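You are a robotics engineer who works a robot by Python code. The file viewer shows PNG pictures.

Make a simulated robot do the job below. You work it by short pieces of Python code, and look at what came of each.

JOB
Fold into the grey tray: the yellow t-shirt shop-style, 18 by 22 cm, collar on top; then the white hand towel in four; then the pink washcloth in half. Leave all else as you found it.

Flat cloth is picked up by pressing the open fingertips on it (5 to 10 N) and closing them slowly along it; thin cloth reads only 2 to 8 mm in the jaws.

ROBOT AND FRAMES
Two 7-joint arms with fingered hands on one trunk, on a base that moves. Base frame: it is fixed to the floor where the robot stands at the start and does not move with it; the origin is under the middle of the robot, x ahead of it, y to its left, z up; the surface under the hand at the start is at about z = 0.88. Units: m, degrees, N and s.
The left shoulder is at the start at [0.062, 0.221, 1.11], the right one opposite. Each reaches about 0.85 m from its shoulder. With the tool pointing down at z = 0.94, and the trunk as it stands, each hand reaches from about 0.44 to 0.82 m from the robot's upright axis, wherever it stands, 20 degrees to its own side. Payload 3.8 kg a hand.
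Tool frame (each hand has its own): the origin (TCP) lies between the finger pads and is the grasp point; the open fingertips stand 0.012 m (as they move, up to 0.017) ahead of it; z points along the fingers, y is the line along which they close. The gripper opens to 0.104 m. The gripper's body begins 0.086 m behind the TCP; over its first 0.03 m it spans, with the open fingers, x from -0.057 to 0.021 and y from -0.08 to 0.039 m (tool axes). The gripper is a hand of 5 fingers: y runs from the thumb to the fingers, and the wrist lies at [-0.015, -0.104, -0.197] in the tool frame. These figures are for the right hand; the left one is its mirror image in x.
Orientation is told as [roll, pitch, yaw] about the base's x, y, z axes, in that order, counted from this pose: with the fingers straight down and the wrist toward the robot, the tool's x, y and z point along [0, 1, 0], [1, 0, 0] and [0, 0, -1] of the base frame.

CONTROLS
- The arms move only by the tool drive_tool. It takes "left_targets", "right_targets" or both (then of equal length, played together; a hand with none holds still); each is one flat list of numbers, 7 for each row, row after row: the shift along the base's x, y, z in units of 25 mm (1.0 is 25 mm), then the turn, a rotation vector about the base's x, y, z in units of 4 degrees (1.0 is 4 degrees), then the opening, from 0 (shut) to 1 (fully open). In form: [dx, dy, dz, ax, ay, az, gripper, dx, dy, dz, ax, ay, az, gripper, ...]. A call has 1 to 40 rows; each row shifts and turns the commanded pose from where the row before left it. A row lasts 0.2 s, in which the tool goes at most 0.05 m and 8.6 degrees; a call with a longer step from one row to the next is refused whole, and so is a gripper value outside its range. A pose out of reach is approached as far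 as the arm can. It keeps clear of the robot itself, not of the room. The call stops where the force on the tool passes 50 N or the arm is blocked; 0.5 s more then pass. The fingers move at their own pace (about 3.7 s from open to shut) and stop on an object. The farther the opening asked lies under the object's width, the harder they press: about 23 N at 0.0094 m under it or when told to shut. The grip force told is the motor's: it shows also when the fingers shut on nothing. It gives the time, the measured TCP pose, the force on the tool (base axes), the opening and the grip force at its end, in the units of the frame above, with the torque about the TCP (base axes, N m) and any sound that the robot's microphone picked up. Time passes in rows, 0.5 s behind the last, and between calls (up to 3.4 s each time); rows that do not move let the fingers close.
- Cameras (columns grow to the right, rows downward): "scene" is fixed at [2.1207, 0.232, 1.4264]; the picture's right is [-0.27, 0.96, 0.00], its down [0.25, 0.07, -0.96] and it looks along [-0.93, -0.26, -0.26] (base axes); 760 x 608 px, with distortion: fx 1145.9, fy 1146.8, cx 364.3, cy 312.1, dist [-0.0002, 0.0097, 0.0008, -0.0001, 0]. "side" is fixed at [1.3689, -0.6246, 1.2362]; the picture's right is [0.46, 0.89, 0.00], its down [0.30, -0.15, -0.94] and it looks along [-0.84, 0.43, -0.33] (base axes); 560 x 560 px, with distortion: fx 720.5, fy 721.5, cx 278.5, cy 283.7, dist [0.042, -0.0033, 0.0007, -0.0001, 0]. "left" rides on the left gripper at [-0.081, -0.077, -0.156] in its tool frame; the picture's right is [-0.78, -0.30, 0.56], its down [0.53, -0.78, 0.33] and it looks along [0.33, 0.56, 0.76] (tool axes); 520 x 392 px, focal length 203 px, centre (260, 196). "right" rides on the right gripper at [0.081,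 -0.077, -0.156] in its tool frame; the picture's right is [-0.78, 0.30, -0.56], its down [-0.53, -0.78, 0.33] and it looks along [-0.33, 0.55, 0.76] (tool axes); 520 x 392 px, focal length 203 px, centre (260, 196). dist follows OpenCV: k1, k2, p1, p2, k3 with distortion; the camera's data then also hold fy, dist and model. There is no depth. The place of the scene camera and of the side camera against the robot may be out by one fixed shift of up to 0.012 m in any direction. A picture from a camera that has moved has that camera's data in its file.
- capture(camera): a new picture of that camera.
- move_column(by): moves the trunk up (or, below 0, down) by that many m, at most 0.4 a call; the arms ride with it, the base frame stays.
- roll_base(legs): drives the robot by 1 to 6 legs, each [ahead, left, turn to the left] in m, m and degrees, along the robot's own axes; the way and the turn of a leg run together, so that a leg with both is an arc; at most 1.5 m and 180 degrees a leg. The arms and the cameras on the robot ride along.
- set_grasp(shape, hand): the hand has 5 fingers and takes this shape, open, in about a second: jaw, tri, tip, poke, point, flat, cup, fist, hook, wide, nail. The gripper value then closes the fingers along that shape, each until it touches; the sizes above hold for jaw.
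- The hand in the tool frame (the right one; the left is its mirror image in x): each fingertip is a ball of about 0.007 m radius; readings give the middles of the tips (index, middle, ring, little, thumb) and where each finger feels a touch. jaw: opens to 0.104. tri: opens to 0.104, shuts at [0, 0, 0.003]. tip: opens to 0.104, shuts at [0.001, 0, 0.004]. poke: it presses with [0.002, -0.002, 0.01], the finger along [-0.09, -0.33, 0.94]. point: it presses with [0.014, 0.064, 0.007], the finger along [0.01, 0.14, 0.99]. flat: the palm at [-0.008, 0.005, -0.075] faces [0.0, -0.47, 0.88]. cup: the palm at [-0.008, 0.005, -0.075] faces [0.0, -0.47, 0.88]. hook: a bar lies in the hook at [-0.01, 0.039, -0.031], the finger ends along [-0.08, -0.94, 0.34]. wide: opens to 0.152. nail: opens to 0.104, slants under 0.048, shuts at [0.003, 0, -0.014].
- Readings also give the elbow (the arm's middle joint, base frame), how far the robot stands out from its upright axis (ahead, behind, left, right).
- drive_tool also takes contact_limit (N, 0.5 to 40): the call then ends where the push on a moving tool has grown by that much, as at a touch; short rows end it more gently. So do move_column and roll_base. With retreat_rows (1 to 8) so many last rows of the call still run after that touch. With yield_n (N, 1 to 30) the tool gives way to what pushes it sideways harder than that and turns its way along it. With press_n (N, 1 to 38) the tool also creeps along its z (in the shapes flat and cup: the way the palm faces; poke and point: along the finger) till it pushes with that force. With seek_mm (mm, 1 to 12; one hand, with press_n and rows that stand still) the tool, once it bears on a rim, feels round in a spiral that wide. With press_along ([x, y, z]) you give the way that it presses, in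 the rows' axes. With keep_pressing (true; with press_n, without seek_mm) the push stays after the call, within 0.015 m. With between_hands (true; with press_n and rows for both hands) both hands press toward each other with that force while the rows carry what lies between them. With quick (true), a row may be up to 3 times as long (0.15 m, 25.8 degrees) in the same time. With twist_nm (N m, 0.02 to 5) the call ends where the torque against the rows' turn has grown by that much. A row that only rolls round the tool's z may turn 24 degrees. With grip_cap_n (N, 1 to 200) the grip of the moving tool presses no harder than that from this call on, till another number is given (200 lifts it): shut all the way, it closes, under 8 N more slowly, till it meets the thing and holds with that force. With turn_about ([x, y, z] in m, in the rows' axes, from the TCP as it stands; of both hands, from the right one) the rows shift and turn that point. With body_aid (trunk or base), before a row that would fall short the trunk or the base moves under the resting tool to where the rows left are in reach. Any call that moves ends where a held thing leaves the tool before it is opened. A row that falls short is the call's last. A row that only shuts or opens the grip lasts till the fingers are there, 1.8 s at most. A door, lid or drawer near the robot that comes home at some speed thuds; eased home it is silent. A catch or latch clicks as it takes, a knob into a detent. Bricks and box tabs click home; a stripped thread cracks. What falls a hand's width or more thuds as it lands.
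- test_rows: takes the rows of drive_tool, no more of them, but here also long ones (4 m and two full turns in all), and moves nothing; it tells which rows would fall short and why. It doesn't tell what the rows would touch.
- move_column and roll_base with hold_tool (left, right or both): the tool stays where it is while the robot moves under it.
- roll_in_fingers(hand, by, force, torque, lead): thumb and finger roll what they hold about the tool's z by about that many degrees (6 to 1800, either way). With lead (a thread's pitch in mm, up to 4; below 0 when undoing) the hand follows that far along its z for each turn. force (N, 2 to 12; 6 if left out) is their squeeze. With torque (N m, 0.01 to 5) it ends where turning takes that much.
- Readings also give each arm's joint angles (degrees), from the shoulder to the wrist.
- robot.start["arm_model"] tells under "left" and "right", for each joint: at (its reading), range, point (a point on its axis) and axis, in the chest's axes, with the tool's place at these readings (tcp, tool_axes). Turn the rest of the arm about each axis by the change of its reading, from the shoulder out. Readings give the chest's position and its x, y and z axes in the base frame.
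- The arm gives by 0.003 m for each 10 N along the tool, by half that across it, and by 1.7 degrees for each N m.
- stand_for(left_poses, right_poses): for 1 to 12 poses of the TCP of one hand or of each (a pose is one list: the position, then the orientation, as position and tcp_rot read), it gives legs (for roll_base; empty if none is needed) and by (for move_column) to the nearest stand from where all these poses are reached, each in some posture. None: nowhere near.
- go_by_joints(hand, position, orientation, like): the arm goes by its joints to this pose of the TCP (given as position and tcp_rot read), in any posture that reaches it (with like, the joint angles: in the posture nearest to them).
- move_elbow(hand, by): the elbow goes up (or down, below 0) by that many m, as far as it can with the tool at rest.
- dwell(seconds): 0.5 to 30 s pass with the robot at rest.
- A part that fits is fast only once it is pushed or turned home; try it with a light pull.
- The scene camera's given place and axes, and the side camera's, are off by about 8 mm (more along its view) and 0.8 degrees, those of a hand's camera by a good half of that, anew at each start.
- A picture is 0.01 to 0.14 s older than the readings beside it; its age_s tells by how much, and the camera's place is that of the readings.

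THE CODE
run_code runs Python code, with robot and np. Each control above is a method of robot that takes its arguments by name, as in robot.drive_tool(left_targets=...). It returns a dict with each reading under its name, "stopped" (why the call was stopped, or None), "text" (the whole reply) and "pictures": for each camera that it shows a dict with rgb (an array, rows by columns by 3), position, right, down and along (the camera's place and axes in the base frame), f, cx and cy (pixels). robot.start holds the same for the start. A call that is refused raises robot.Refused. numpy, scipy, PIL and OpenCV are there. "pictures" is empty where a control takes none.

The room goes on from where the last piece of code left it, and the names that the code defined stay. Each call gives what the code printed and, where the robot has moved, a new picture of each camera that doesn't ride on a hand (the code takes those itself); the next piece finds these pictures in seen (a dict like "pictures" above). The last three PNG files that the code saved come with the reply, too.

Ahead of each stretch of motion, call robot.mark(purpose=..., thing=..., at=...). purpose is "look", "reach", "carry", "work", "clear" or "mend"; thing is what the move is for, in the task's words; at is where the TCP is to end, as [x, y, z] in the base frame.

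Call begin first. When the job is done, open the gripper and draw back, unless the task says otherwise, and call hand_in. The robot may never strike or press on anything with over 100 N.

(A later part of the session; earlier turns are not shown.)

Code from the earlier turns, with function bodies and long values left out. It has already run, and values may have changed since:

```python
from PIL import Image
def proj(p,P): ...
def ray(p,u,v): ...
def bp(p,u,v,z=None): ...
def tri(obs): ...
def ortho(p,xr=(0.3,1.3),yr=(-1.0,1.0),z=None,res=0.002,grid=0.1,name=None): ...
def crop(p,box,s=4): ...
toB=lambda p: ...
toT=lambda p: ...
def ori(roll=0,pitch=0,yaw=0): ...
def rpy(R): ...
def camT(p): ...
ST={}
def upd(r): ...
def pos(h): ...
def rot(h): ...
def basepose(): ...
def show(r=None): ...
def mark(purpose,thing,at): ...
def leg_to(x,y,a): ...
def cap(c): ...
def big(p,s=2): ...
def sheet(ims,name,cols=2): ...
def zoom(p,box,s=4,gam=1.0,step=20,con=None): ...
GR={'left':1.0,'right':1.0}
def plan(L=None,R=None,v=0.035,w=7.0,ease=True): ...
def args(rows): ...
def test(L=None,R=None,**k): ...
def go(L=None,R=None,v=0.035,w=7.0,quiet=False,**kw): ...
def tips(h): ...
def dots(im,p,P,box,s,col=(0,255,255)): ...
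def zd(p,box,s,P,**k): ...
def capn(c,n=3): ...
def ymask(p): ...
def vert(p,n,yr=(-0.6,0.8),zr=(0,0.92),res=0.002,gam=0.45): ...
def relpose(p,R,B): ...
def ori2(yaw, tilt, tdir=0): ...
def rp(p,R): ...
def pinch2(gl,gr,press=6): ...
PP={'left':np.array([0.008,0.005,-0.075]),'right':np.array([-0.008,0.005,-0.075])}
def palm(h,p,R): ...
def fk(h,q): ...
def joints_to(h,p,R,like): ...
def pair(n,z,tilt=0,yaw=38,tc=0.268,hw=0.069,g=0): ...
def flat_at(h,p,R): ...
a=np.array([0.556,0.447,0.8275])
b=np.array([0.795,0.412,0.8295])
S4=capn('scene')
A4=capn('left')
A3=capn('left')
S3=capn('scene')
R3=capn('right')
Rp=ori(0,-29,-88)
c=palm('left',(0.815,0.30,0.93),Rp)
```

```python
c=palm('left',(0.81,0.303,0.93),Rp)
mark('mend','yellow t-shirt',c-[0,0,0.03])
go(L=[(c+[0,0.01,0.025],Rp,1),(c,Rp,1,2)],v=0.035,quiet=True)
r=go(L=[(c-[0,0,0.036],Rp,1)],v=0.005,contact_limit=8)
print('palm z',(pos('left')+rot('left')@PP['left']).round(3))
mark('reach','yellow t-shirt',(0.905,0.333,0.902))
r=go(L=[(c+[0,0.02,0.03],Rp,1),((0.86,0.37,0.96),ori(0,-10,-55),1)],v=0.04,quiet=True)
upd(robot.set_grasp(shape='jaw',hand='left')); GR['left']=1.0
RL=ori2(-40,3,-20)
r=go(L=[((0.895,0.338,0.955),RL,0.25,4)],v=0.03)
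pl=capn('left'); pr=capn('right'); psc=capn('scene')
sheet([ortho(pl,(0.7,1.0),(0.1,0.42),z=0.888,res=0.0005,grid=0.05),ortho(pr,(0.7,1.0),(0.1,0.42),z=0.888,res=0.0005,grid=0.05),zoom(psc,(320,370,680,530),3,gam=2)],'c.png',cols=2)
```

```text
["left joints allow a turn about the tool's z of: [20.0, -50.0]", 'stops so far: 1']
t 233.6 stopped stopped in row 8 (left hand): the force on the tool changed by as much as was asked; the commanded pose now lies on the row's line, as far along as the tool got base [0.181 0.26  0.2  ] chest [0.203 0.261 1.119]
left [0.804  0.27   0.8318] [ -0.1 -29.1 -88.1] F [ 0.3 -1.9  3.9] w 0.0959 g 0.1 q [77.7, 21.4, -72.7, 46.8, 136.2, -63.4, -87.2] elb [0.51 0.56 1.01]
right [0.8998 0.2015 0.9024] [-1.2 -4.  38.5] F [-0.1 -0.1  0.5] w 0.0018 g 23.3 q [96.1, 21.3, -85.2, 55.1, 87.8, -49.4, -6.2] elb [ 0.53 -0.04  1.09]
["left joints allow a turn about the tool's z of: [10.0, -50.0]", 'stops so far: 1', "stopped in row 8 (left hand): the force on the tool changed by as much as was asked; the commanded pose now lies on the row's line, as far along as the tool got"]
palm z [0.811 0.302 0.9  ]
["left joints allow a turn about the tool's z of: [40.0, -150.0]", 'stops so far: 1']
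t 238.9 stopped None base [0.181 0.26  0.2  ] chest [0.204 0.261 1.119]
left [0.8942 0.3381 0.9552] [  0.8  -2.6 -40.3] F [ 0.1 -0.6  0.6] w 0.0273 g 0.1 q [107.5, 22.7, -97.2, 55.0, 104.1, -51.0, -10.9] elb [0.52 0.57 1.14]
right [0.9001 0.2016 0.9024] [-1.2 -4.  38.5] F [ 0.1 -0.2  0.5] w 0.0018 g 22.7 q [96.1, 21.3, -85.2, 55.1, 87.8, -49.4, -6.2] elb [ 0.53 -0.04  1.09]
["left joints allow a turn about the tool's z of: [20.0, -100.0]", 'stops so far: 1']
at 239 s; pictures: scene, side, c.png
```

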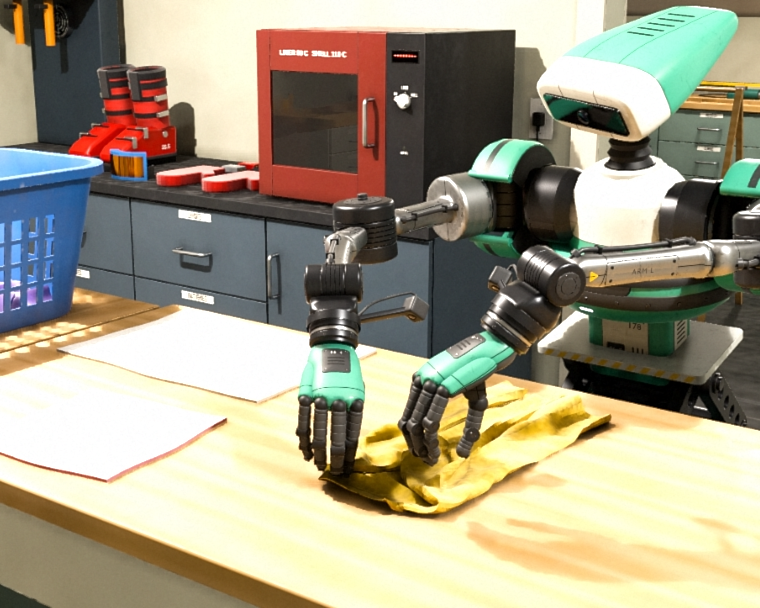

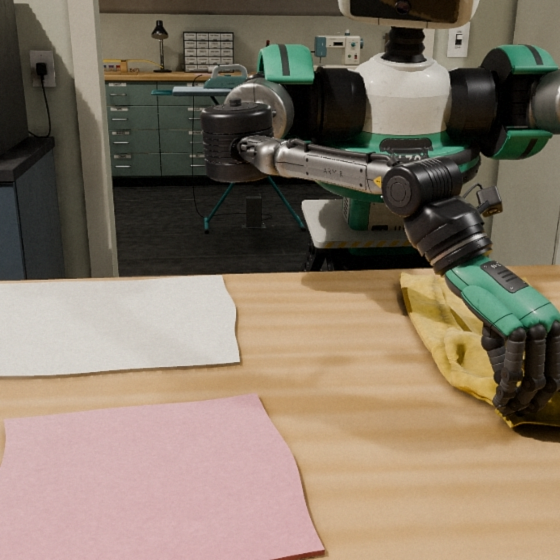

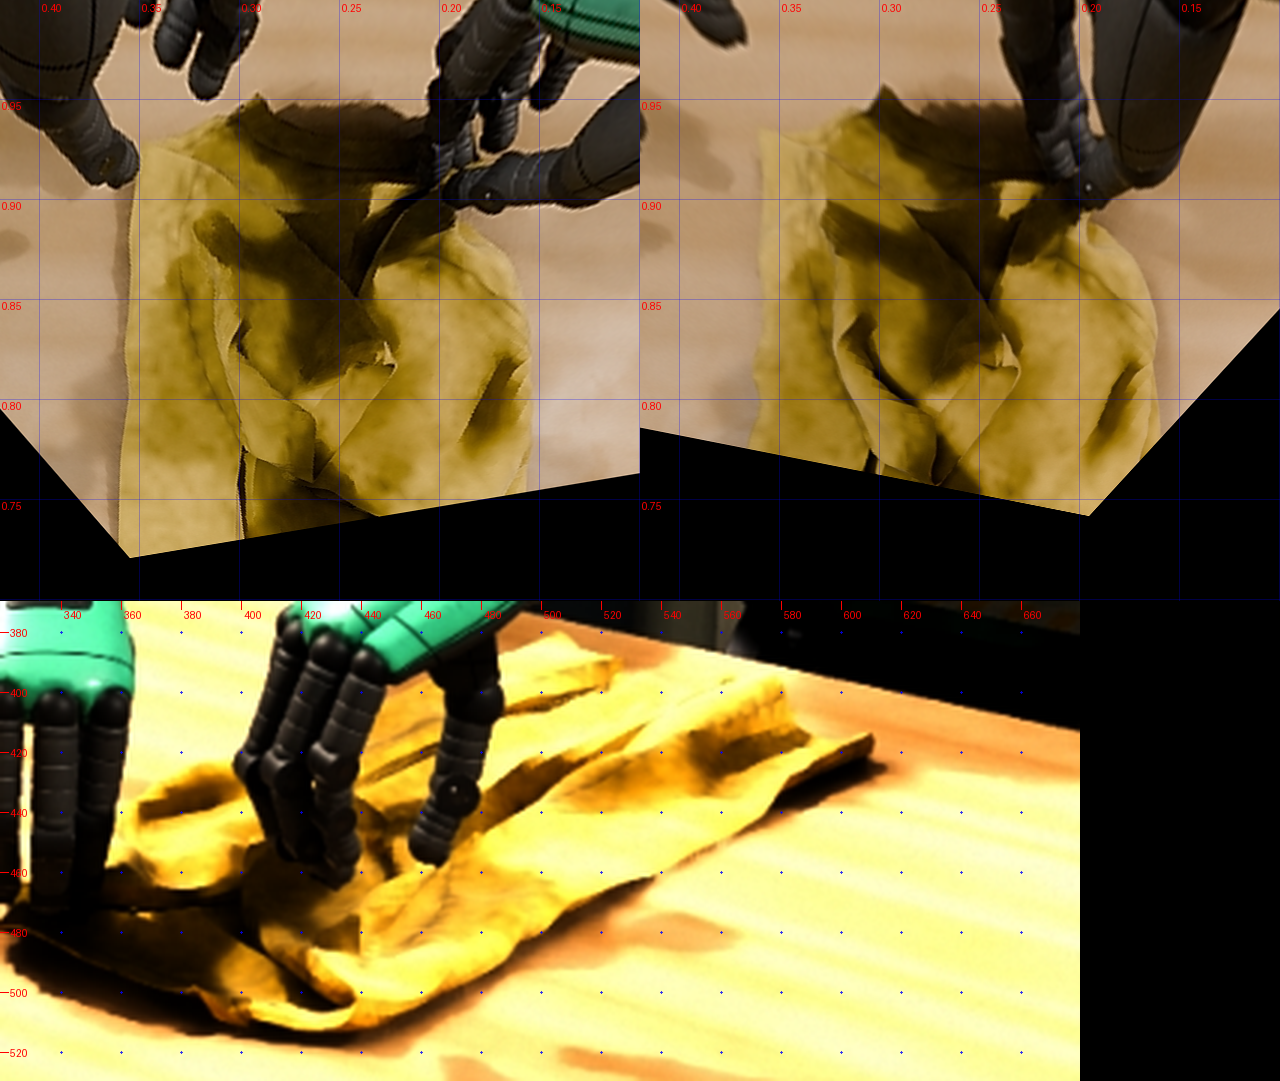

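```python
RL=ori2(-40,2,-20)
r=go(L=[((0.907,0.331,0.902),RL,0.25)],v=0.025,quiet=True)
r=pinch2(0.25,0)
sL,sR=pos('left'),pos('right')
u=np.array([np.cos(np.radians(-4)),np.sin(np.radians(-4)),0]); f0=np.array([0.728,0.266,0])
def mir(p,z): q=np.array(p)-2*((np.array(p)-f0)@u)*u; q[2]=z; return q
eL,eR=mir(sL,0.922),mir(sR,0.922); print(eL,eR)
def mid(s,e,f,z): q=s+(e-s)*f; q[2]=z; return q
B=(0.03,0.26,0.0)
Lw=[(mid(sL,eL,0.72,1.015),ori2(-40,15,-10),0),(mid(sL,eL,0.92,0.965),ori2(-40,24,-10),0),(eL,ori2(-40,28,-10),0)]
Rw=[(mid(sR,eR,0.72,1.015),ori2(36,15,10),0),(mid(sR,eR,0.92,0.965),ori2(36,24,10),0),(eR,ori2(36,28,10),0)]
test(L=[relpose(w[0],w[1],B)+(0,) for w in Lw],R=[relpose(w[0],w[1],B)+(0,) for w in Rw])
```

```text
["left joints allow a turn about the tool's z of: [20.0, -90.0]", 'stops so far: 1']
t 243.3 stopped None base [0.181 0.26  0.2  ] chest [0.203 0.261 1.119]
left [0.9069 0.3299 0.8972] [  0.7  -2.4 -39.8] F [-0.9 -0.   6.8] w 0.007 g 23.1 q [100.7, 18.1, -95.9, 47.5, 102.6, -47.3, -14.4] elb [0.53 0.54 1.11]
right [0.8995 0.2012 0.9032] [-1.2 -4.1 38.5] F [ 0.1 -0.3  0.5] w 0.0018 g 23.0 q [96.1, 21.3, -85.2, 55.1, 87.8, -49.4, -6.2] elb [ 0.53 -0.04  1.09]
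['left_mean force: [-0.22, 0.36, 4.5]', 'right_mean force: [0.03, -0.27, 0.56]', "left joints allow a turn about the tool's z of: [20.0, -90.0]", 'stops so far: 1']
[0.5597 0.3542 0.922 ] [0.5491 0.2257 0.922 ]
10 rows: every row is in reach
left fingertips at the last pose, as now bent (base frame): [[0.793, 0.07, 0.919], [0.806, 0.081, 0.923], [0.818, 0.093, 0.927], [0.825, 0.103, 0.943], [0.79, 0.084, 0.92]]
right fingertips at the last pose, as now bent (base frame): [[0.745, -0.029, 0.922], [0.747, -0.04, 0.924], [0.744, -0.058, 0.928], [0.743, -0.072, 0.943], [0.732, -0.034, 0.919]]
at 243 s; pictures: scene, side
```

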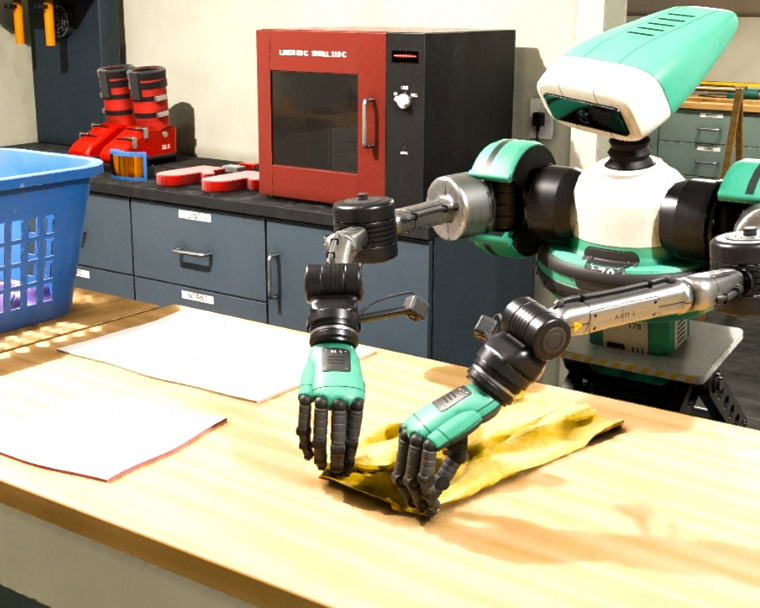

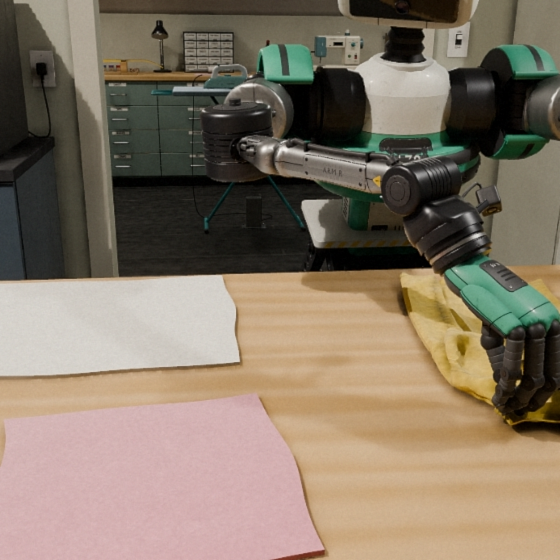

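```python
mark('work','yellow t-shirt',eL)
r=go(L=[(mid(sL,eL,0.10,0.975),ori2(-40,7,-10),0),(mid(sL,eL,0.28,1.025),ori2(-40,13,-10),0)],
     R=[(mid(sR,eR,0.10,0.975),ori2(37,7,10),0),(mid(sR,eR,0.28,1.025),ori2(36,13,10),0)],v=0.03,quiet=True)
F1=[capn('left'),capn('right'),capn('scene')]
upd(robot.roll_base(legs=[leg_to(0.035,0.27,0.0)])); show()
pl=capn('left'); pr=capn('right'); psc=capn('scene')
sheet([ortho(pl,(0.42,0.85),(0.1,0.45),z=0.888,res=0.0006,grid=0.05),ortho(pr,(0.42,0.85),(0.1,0.45),z=0.888,res=0.0006,grid=0.05),zoom(psc,(380,270,680,500),2.5,gam=1.6),Image.fromarray(F1[0]['rgb']),Image.fromarray(F1[1]['rgb']),zoom(F1[2],(360,270,680,500),1.7,gam=1.6)],'c.png',cols=3)
```

```text
["left joints allow a turn about the tool's z of: [90.0, -160.0]", "right joints allow a turn about the tool's z of: [150.0, -100.0]", 'stops so far: 1']
t 247.4 stopped None base [ 0.035  0.273 -0.2  ] chest [0.062 0.271 1.119]
left [0.669  0.3432 1.0197] [  6.3 -10.6 -41.4] F [ 0.3 -0.5  0. ] w 0.0024 g 23.0 q [117.9, 42.3, -99.3, 93.4, 86.3, -46.1, 14.2] elb [0.33 0.67 1.18]
right [0.6586 0.2142 1.0225] [ -5.5 -11.4  36.2] F [ 0.4 -0.4 -0.4] w 0.0018 g 22.7 q [108.0, 40.5, -85.8, 96.5, 73.0, -55.1, 24.7] elb [ 0.33 -0.12  1.15]
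at 248 s; pictures: scene, side, c.png
```

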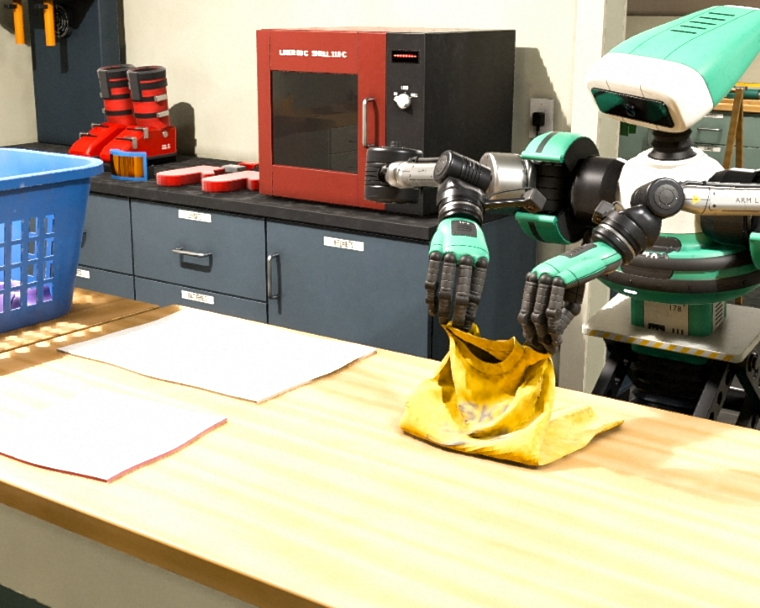

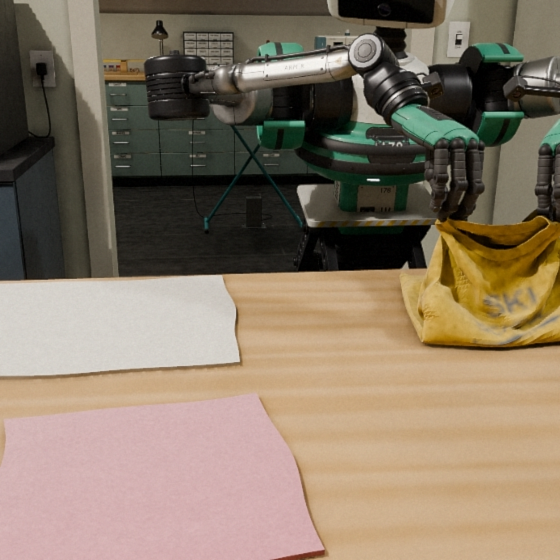

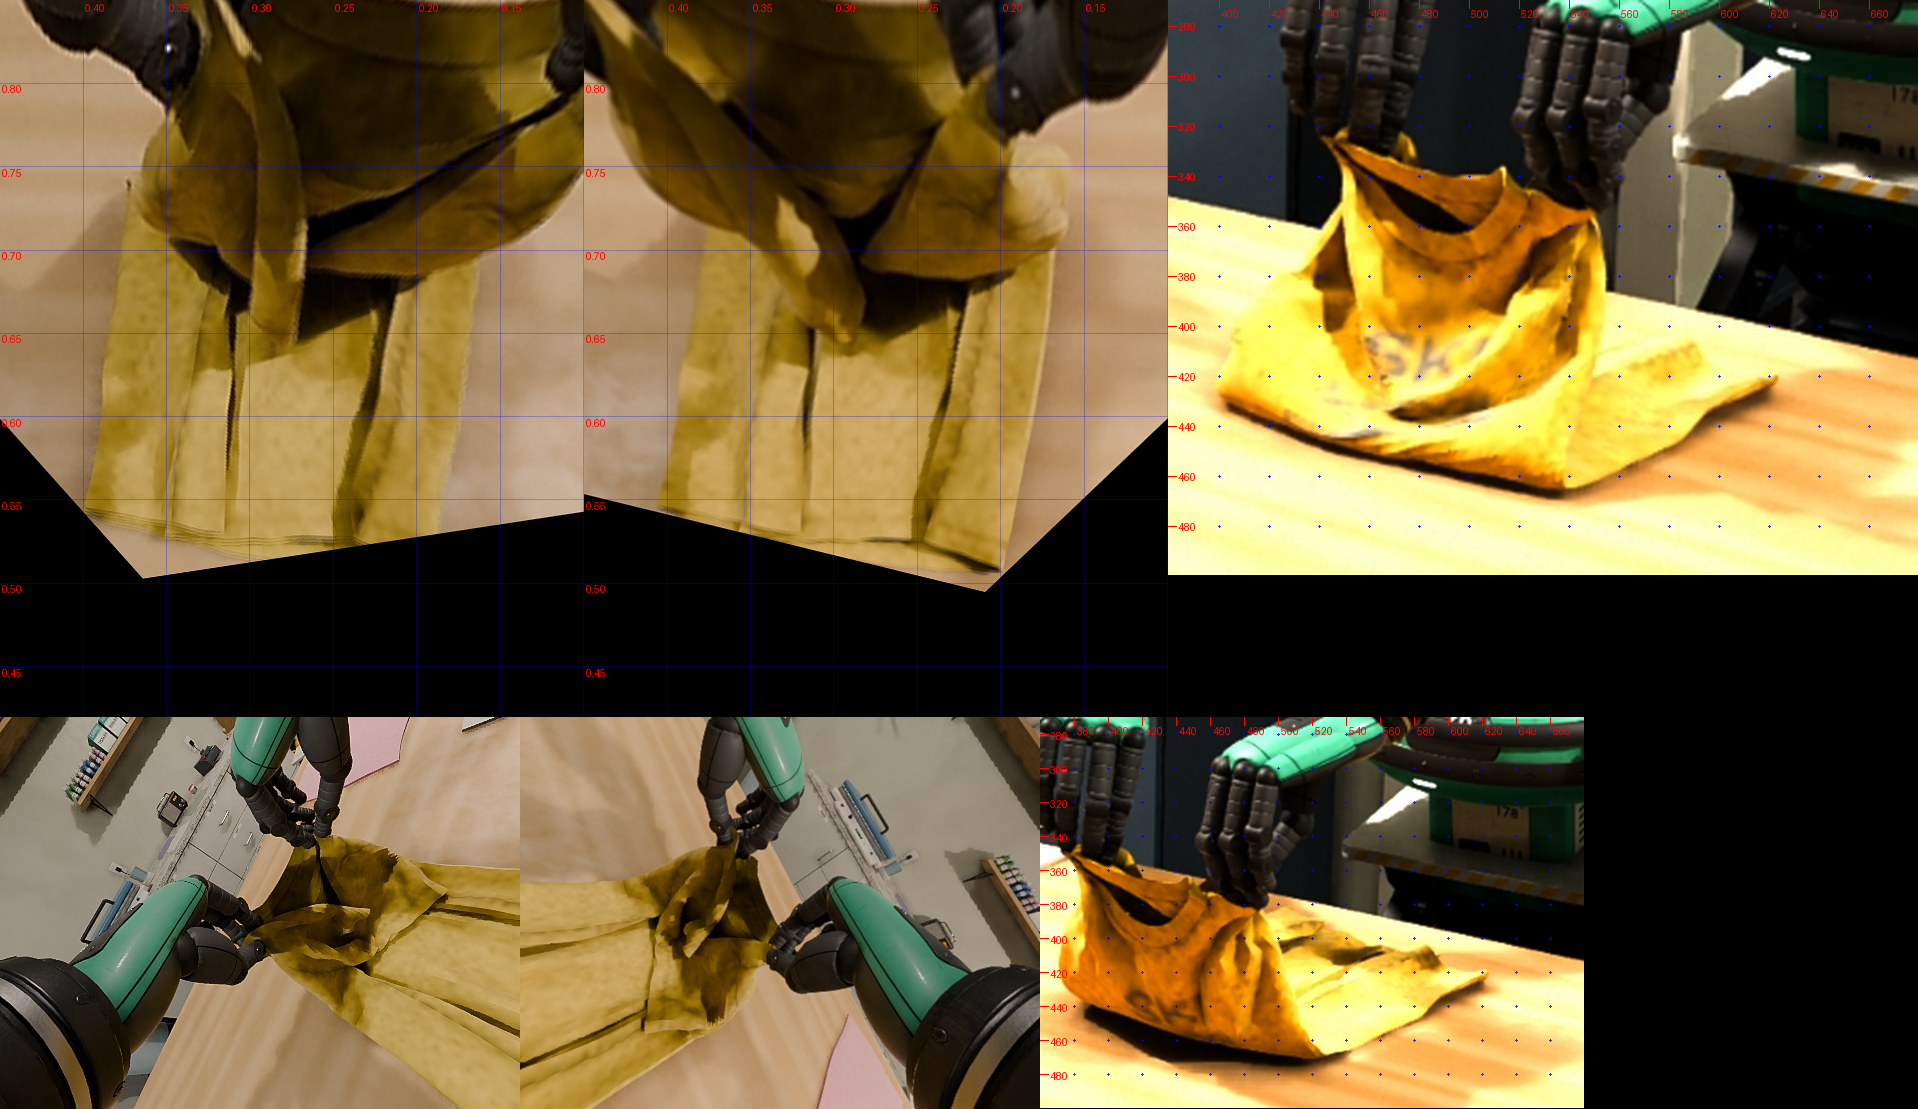

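```python
B=(0.175,0.275,0.0)
for yl,yr in((-70,70),(-60,60)):
    Lw=[((0.80,0.358,0.96),ori(0,0,yl)),((0.80,0.358,0.90),ori(0,0,yl)),((0.80,0.30,0.93),ori(0,0,yl))]
    Rw=[((0.59,0.387,0.96),ori(0,0,yr)),((0.59,0.387,0.90),ori(0,0,yr)),((0.59,0.33,0.93),ori(0,0,yr))]
    test(L=[relpose(*w,B)+(0.3,) for w in Lw],R=[relpose(*w,B)+(0.3,) for w in Rw])
```

```text
12 rows: every row is in reach
left fingertips at the last pose, as now bent (base frame): [[0.712, 0.034, 0.926], [0.732, 0.038, 0.928], [0.748, 0.043, 0.93], [0.763, 0.04, 0.943], [0.719, 0.044, 0.932]]
right fingertips at the last pose, as now bent (base frame): [[0.54, 0.158, 0.928], [0.548, 0.149, 0.928], [0.557, 0.133, 0.932], [0.569, 0.123, 0.944], [0.532, 0.145, 0.931]]
12 rows: every row is in reach
left fingertips at the last pose, as now bent (base frame): [[0.714, 0.033, 0.926], [0.733, 0.04, 0.928], [0.748, 0.048, 0.93], [0.764, 0.047, 0.943], [0.72, 0.044, 0.932]]
right fingertips at the last pose, as now bent (base frame): [[0.541, 0.157, 0.928], [0.547, 0.146, 0.928], [0.554, 0.129, 0.932], [0.564, 0.118, 0.944], [0.531, 0.146, 0.931]]
at 248 s; pictures: scene, side
```

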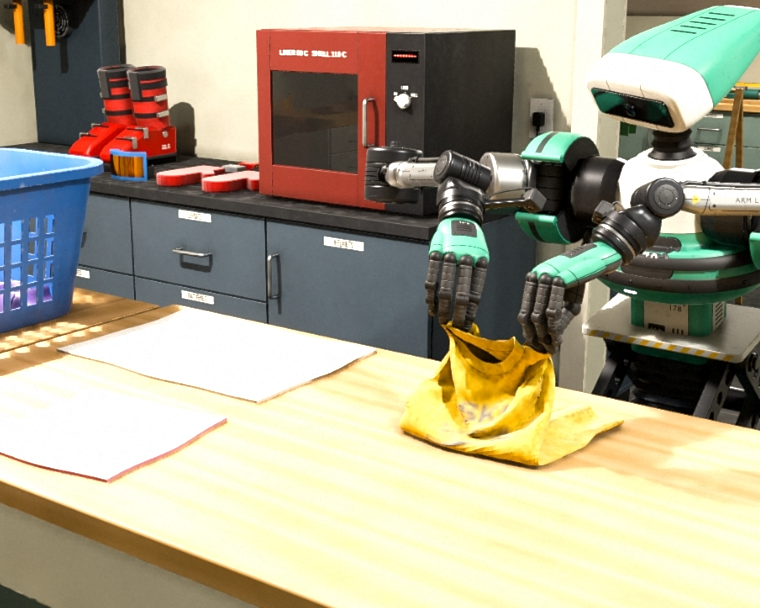

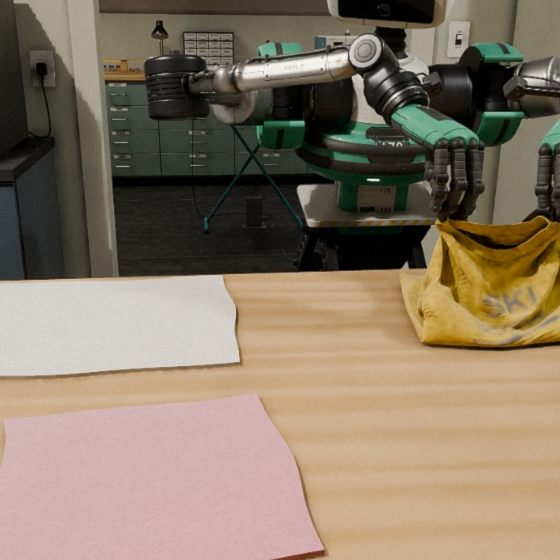

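```python
mark('mend','yellow t-shirt',(0.908,0.33,0.902))
upd(robot.roll_base(legs=[leg_to(0.178,0.272,0.0)]))
RL=ori2(-40,3,-20); RR=ori2(38,3,20)
r=go(L=[((0.872,0.333,0.975),ori2(-40,7,-10),0),((0.905,0.33,0.92),RL,0),((0.908,0.33,0.902),RL,0),(None,None,0.38,1),(None,None,0.38,1),((0.90,0.331,0.98),None,0.38)],
     R=[((0.865,0.204,0.975),ori2(37,7,10),0),((0.897,0.201,0.92),RR,0),((0.900,0.201,0.902),RR,0),(None,None,0.38,1),(None,None,0.38,1),((0.893,0.2,0.98),None,0.38)],v=0.028)
pl=capn('left'); pr=capn('right'); psc=capn('scene')
sheet([ortho(pl,(0.68,1.0),(0.1,0.42),z=0.888,res=0.0005,grid=0.05),ortho(pr,(0.68,1.0),(0.1,0.42),z=0.888,res=0.0005,grid=0.05),zoom(psc,(300,370,680,530),3,gam=2)],'c.png',cols=2)
```

```text
t 254.6 stopped None base [ 0.176  0.266 -0.2  ] chest [0.201 0.27  1.12 ]
left [0.8988 0.331  0.9802] [  1.1  -2.7 -39.9] F [ 0.  -0.3  0. ] w 0.0399 g 0.1 q [108.0, 19.1, -94.0, 50.5, 102.1, -54.1, -10.5] elb [0.52 0.56 1.15]
right [0.8921 0.199  0.9807] [-0.8 -2.7 38. ] F [ 0.2 -0.3  0.3] w 0.0403 g 0.0 q [102.4, 21.8, -82.0, 55.0, 89.5, -58.7, -5.9] elb [ 0.52 -0.03  1.13]
["left joints allow a turn about the tool's z of: [20.0, -90.0]", "right joints allow a turn about the tool's z of: [90.0, -30.0]", 'stops so far: 1']
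at 255 s; pictures: scene, side, c.png
```

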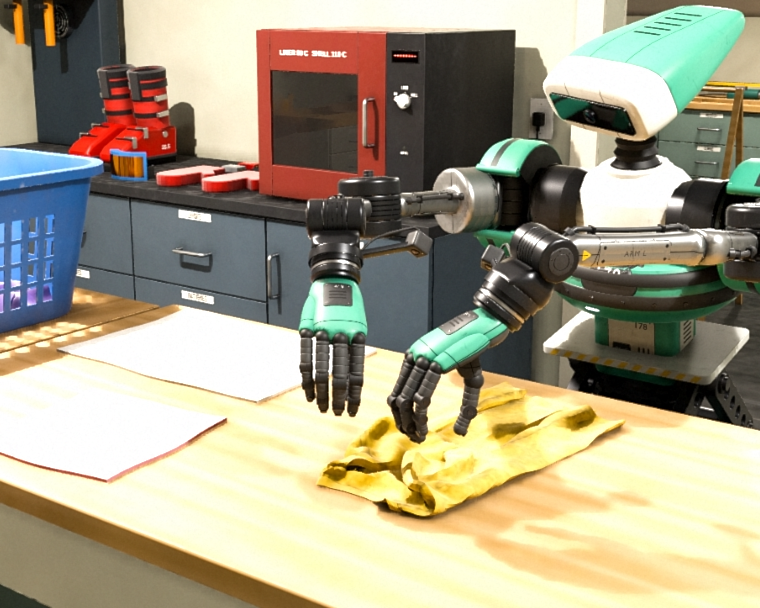

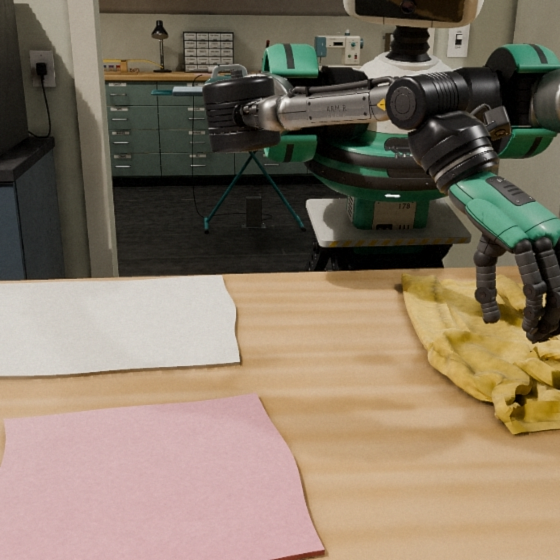

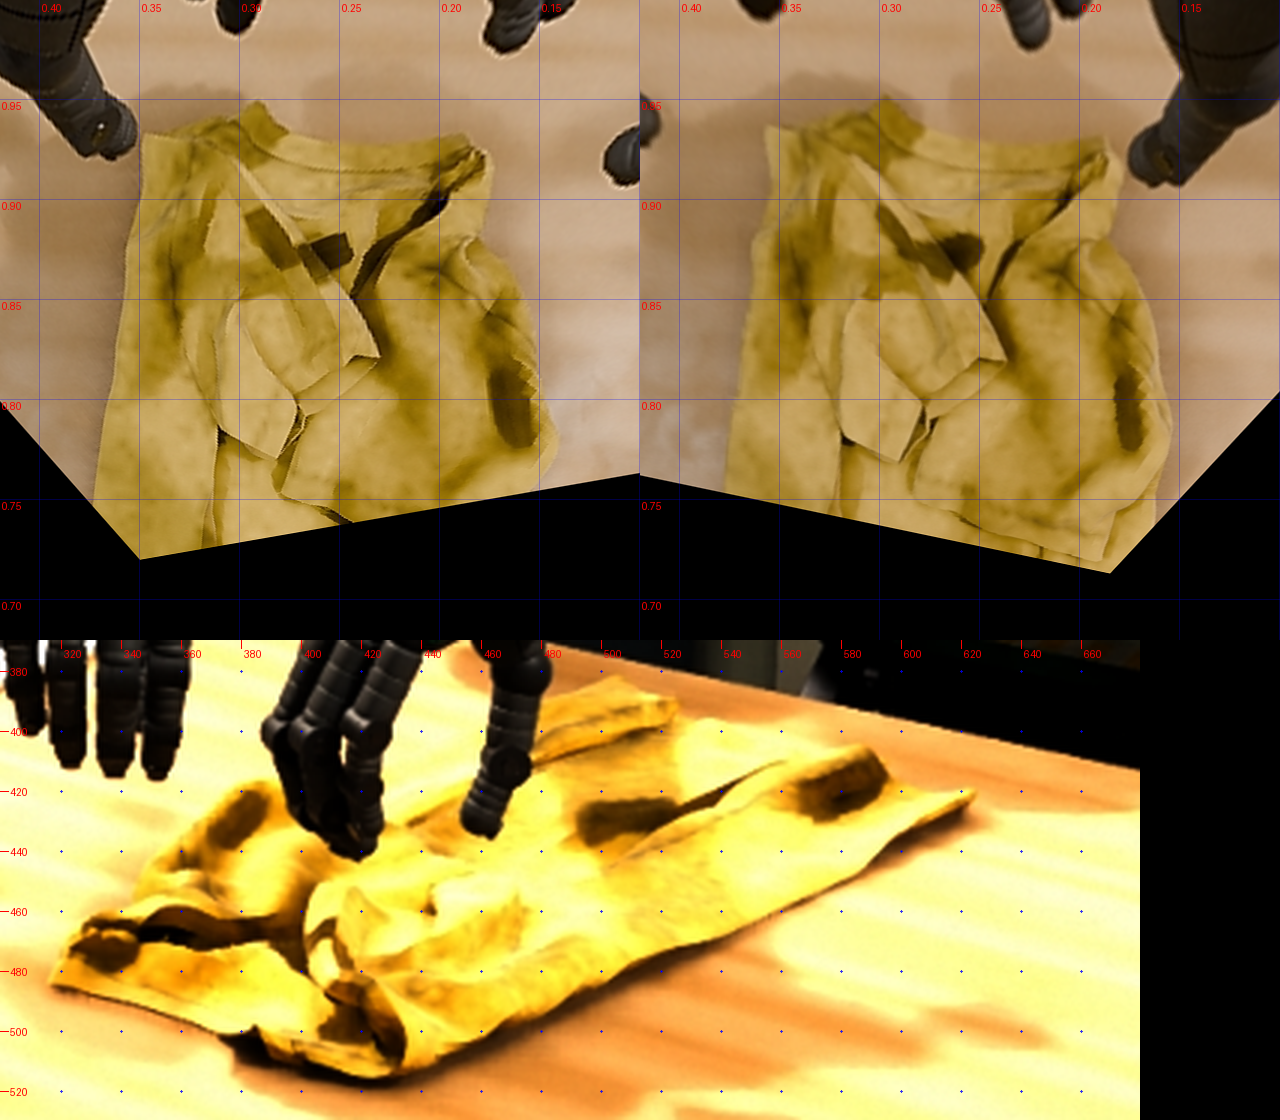

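```python
U1=[pl,pr,psc]
mark('mend','yellow t-shirt',(0.80,0.36,0.97))
RL=ori(0,0,-72); RR=ori(0,0,70)
r=go(L=[((0.86,0.355,0.985),ori(0,0,-58),0.3),((0.805,0.36,0.975),RL,0.25)],
     R=[((0.66,0.25,0.99),ori(0,0,58),0.3),((0.585,0.375,0.975),RR,0.25)],v=0.04)
pl=capn('left'); pr=capn('right'); psc=capn('scene')
sheet([ortho(pl,(0.45,0.97),(0.12,0.47),z=0.888,res=0.0006,grid=0.05),ortho(pr,(0.45,0.97),(0.12,0.47),z=0.888,res=0.0006,grid=0.05),Image.fromarray(pl['rgb']).resize((780,588),Image.LANCZOS),Image.fromarray(pr['rgb']).resize((780,588),Image.LANCZOS)],'c.png',cols=2)
```

```text
t 257.8 stopped None base [ 0.176  0.266 -0.2  ] chest [0.201 0.27  1.12 ]
left [0.806  0.3599 0.9751] [  0.2  -0.2 -72.3] F [ 0.  -0.3  0.8] w 0.0269 g 0.1 q [104.1, 32.8, -85.8, 66.8, 114.0, -67.7, -41.3] elb [0.5  0.62 1.13]
right [0.5855 0.3761 0.974 ] [-0.2 -0.1 70.2] F [ 0.3 -0.1  0.4] w 0.0255 g 0.0 q [105.0, 25.6, -84.5, 111.8, 85.1, -60.0, 18.9] elb [ 0.51 -0.05  1.14]
["left joints allow a turn about the tool's z of: [40.0, -170.0]", "right joints allow a turn about the tool's z of: [170.0, -170.0]", 'stops so far: 1']
at 258 s; pictures: scene, side, c.png
```

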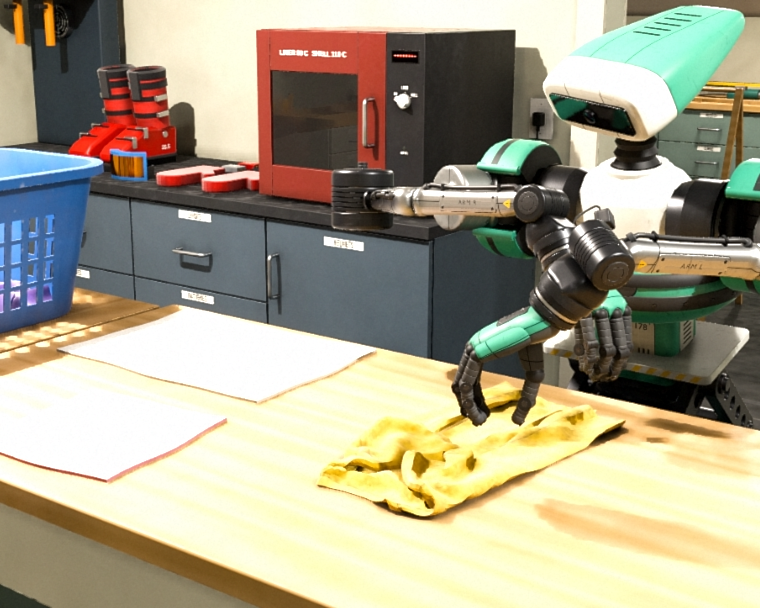

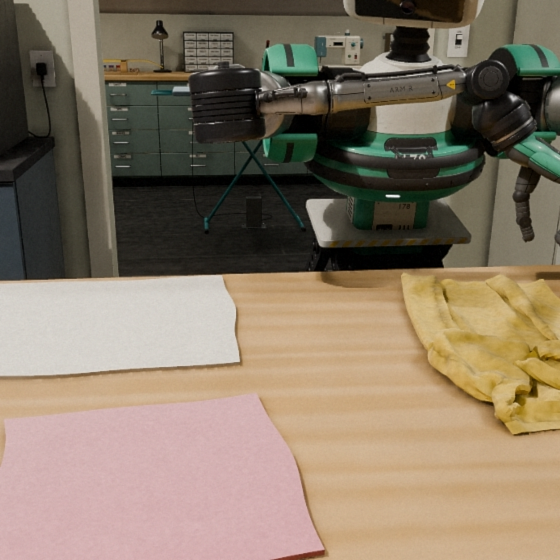

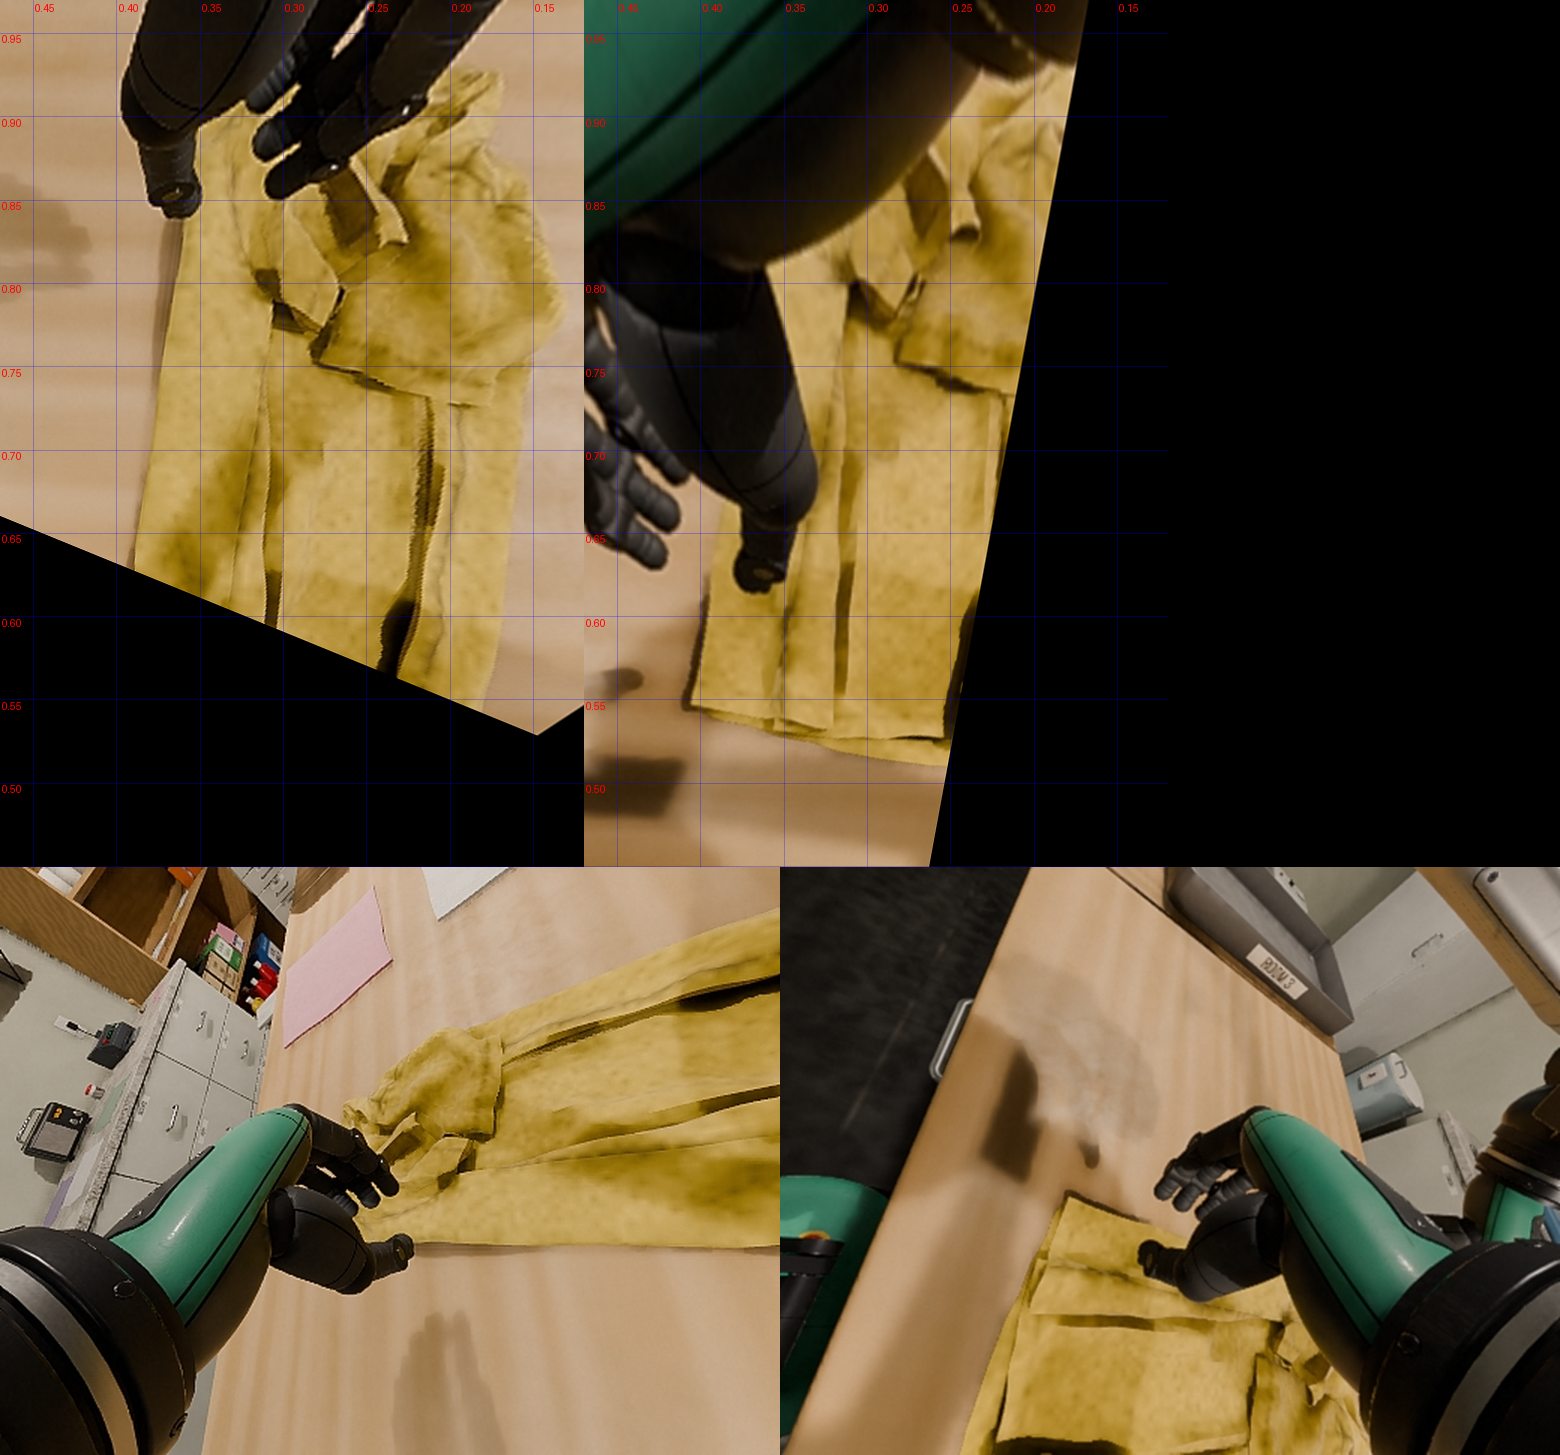

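```python
psd=capn('side')
sheet([zoom(pr,(140,200,280,340),6),zoom(psc,(540,385,640,445),9,gam=2),zoom(psd,(470,260,560,330),9),zoom(pl,(230,130,350,240),7),zoom(psc,(390,430,500,520),8,gam=2)],'c.png',cols=2)
```

```text
at 258 s; pictures: none, as the robot has not moved
```

View /workdir/runs/start0/c.png

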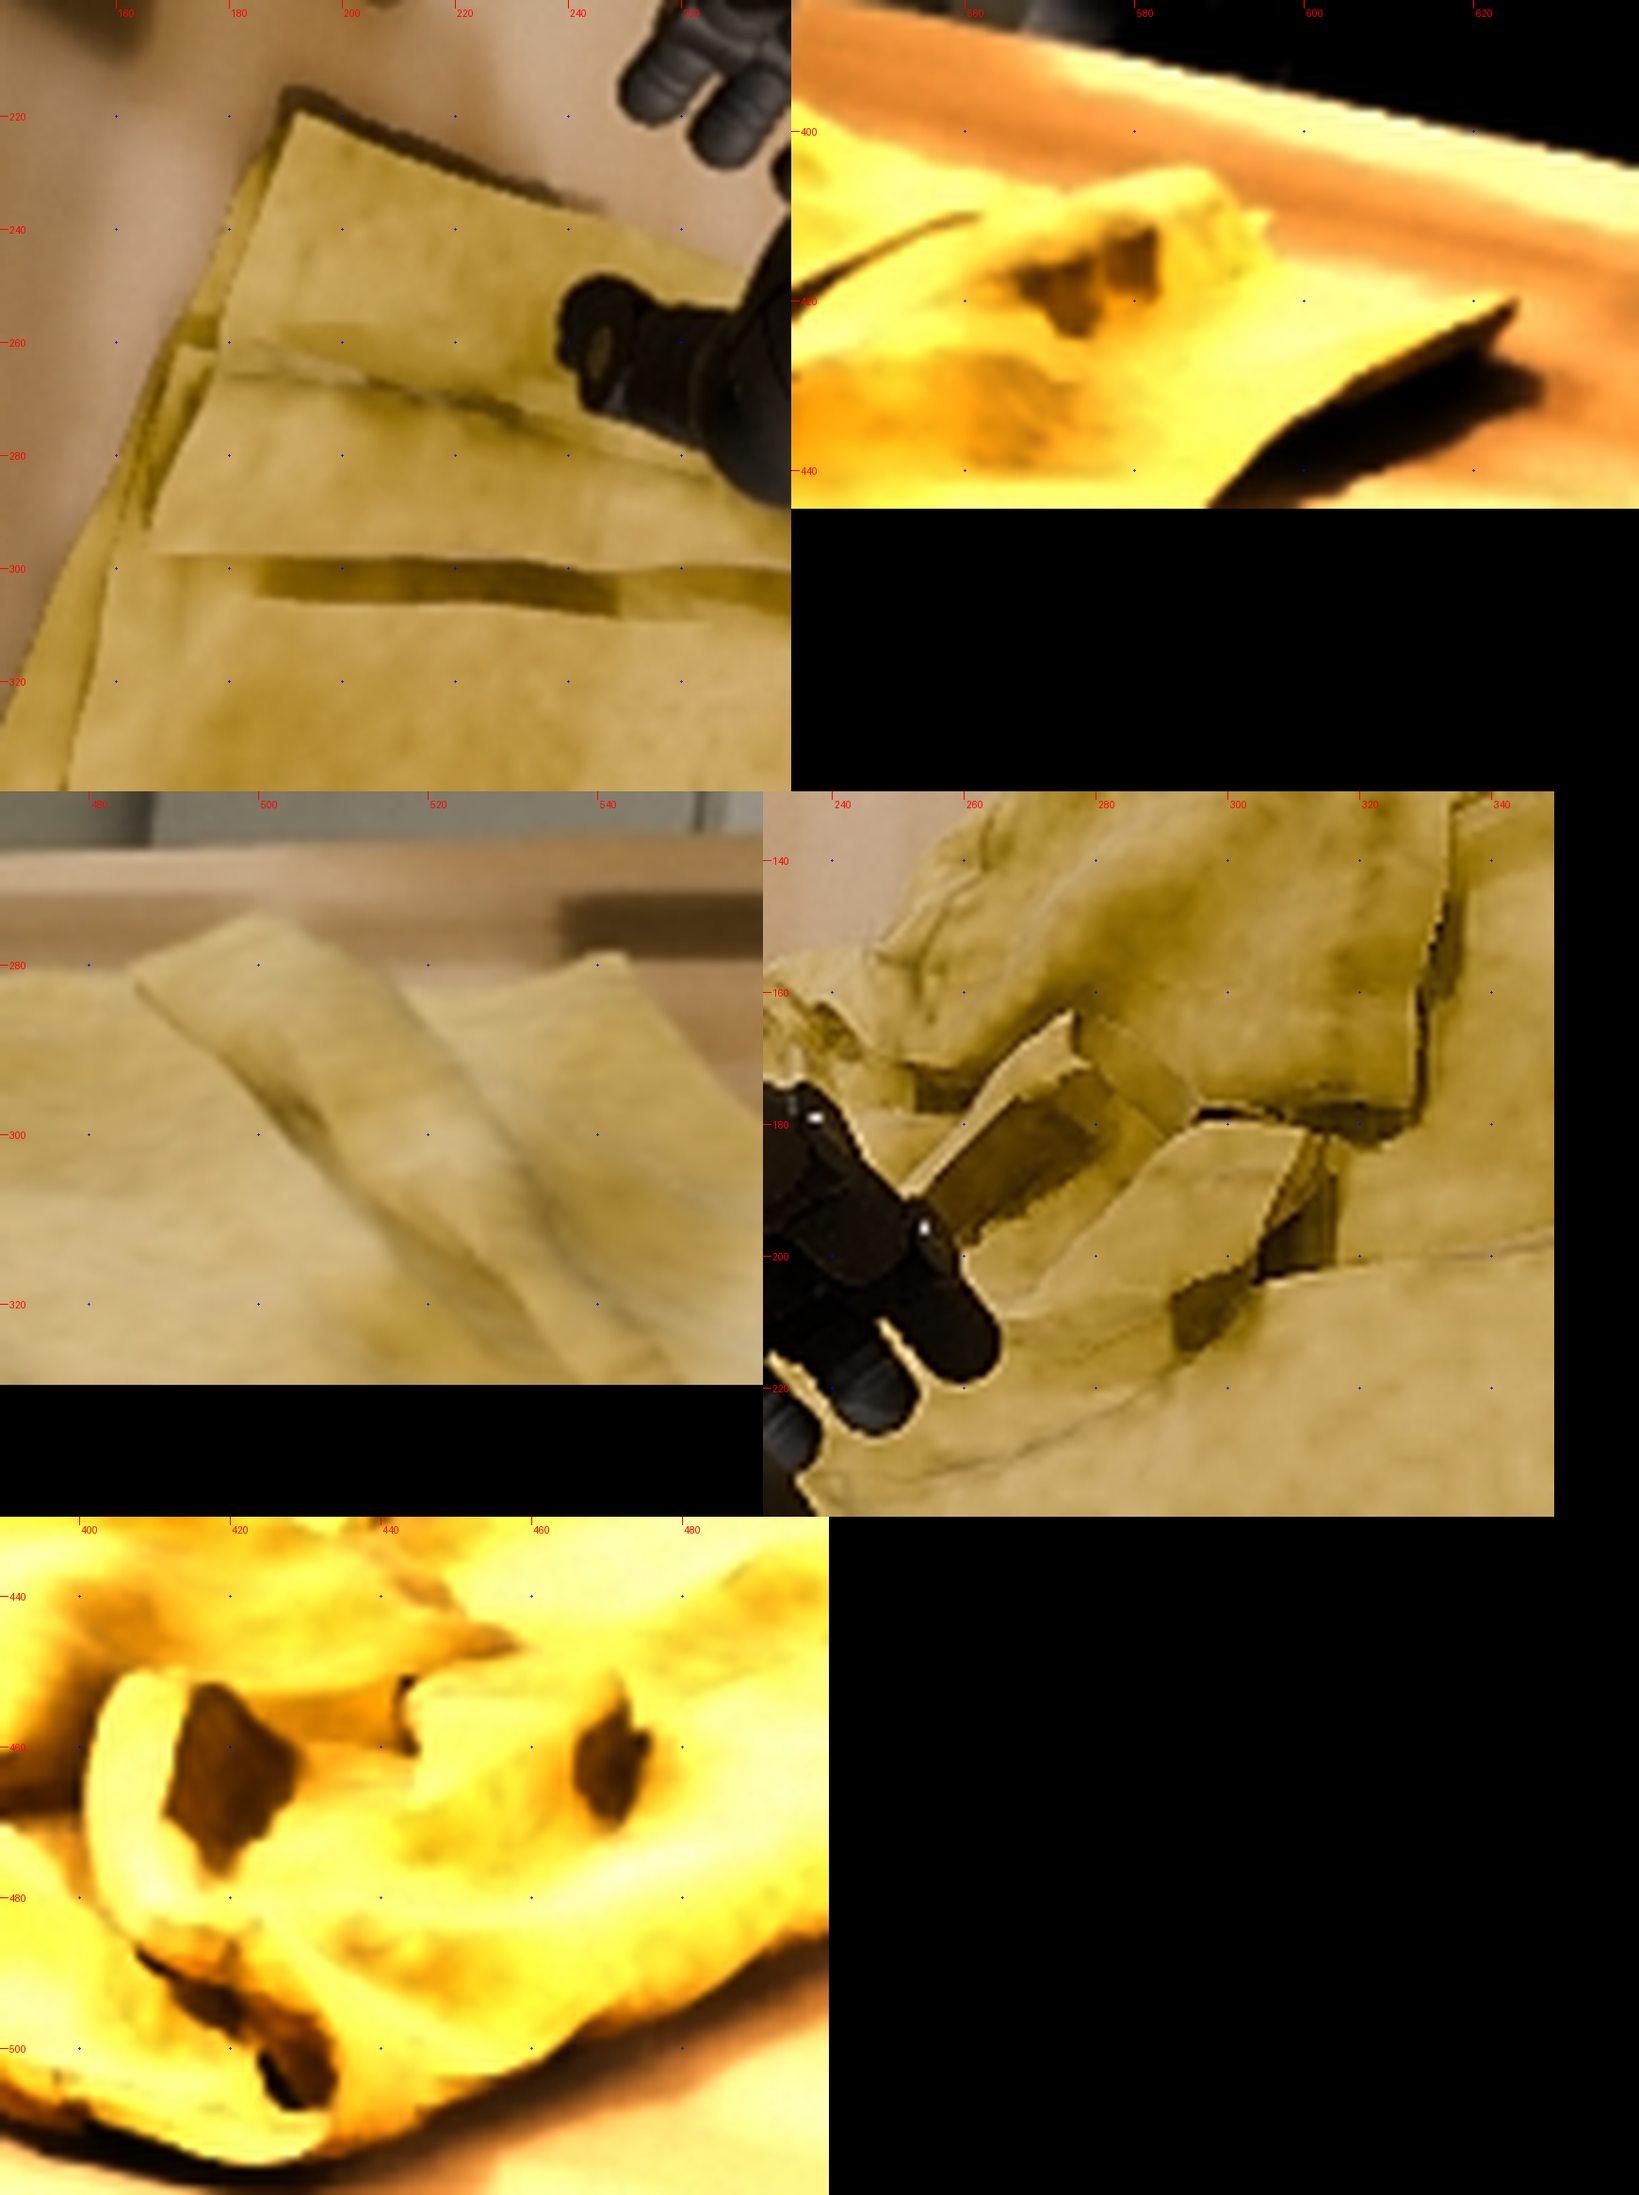

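```python
print('ridge',tri([(pr,178,266),(psc,588,405),(psd,500,274)]))
print('inner',tri([(pr,165,297),(psd,485,282)]))
print('corner',tri([(pr,192,219),(psc,625,420),(psd,542,278.5)]))
print('sleeve top corner',tri([(pl,276,163),(psc,408,450)]))
print('sleeve b',tri([(pl,296,179),(psc,443,453)]),tri([(pl,312,181),(psc,471,450)]))
```

```text
ridge (array([0.5366, 0.3474, 0.9031]), [0.002790799324285023, 0.0017549963393699802, 0.0016957719941544257])
inner (array([0.5332, 0.3234, 0.8896]), [0.002281592081756437, 0.0022815920817564482])
corner (array([0.546 , 0.4045, 0.8969]), [0.0012164756361910988, 0.0013083680673541453, 0.0018515874770124656])
sleeve top corner (array([0.8167, 0.2396, 0.9046]), [0.001010789635340411, 0.001010789635340334])
sleeve b (array([0.7911, 0.2739, 0.9004]), [0.0008836950153332632, 0.0008836950153332491]) (array([0.7667, 0.2931, 0.9047]), [0.006733827543852721, 0.006733827543852557])
at 258 s; pictures: none, as the robot has not moved
```

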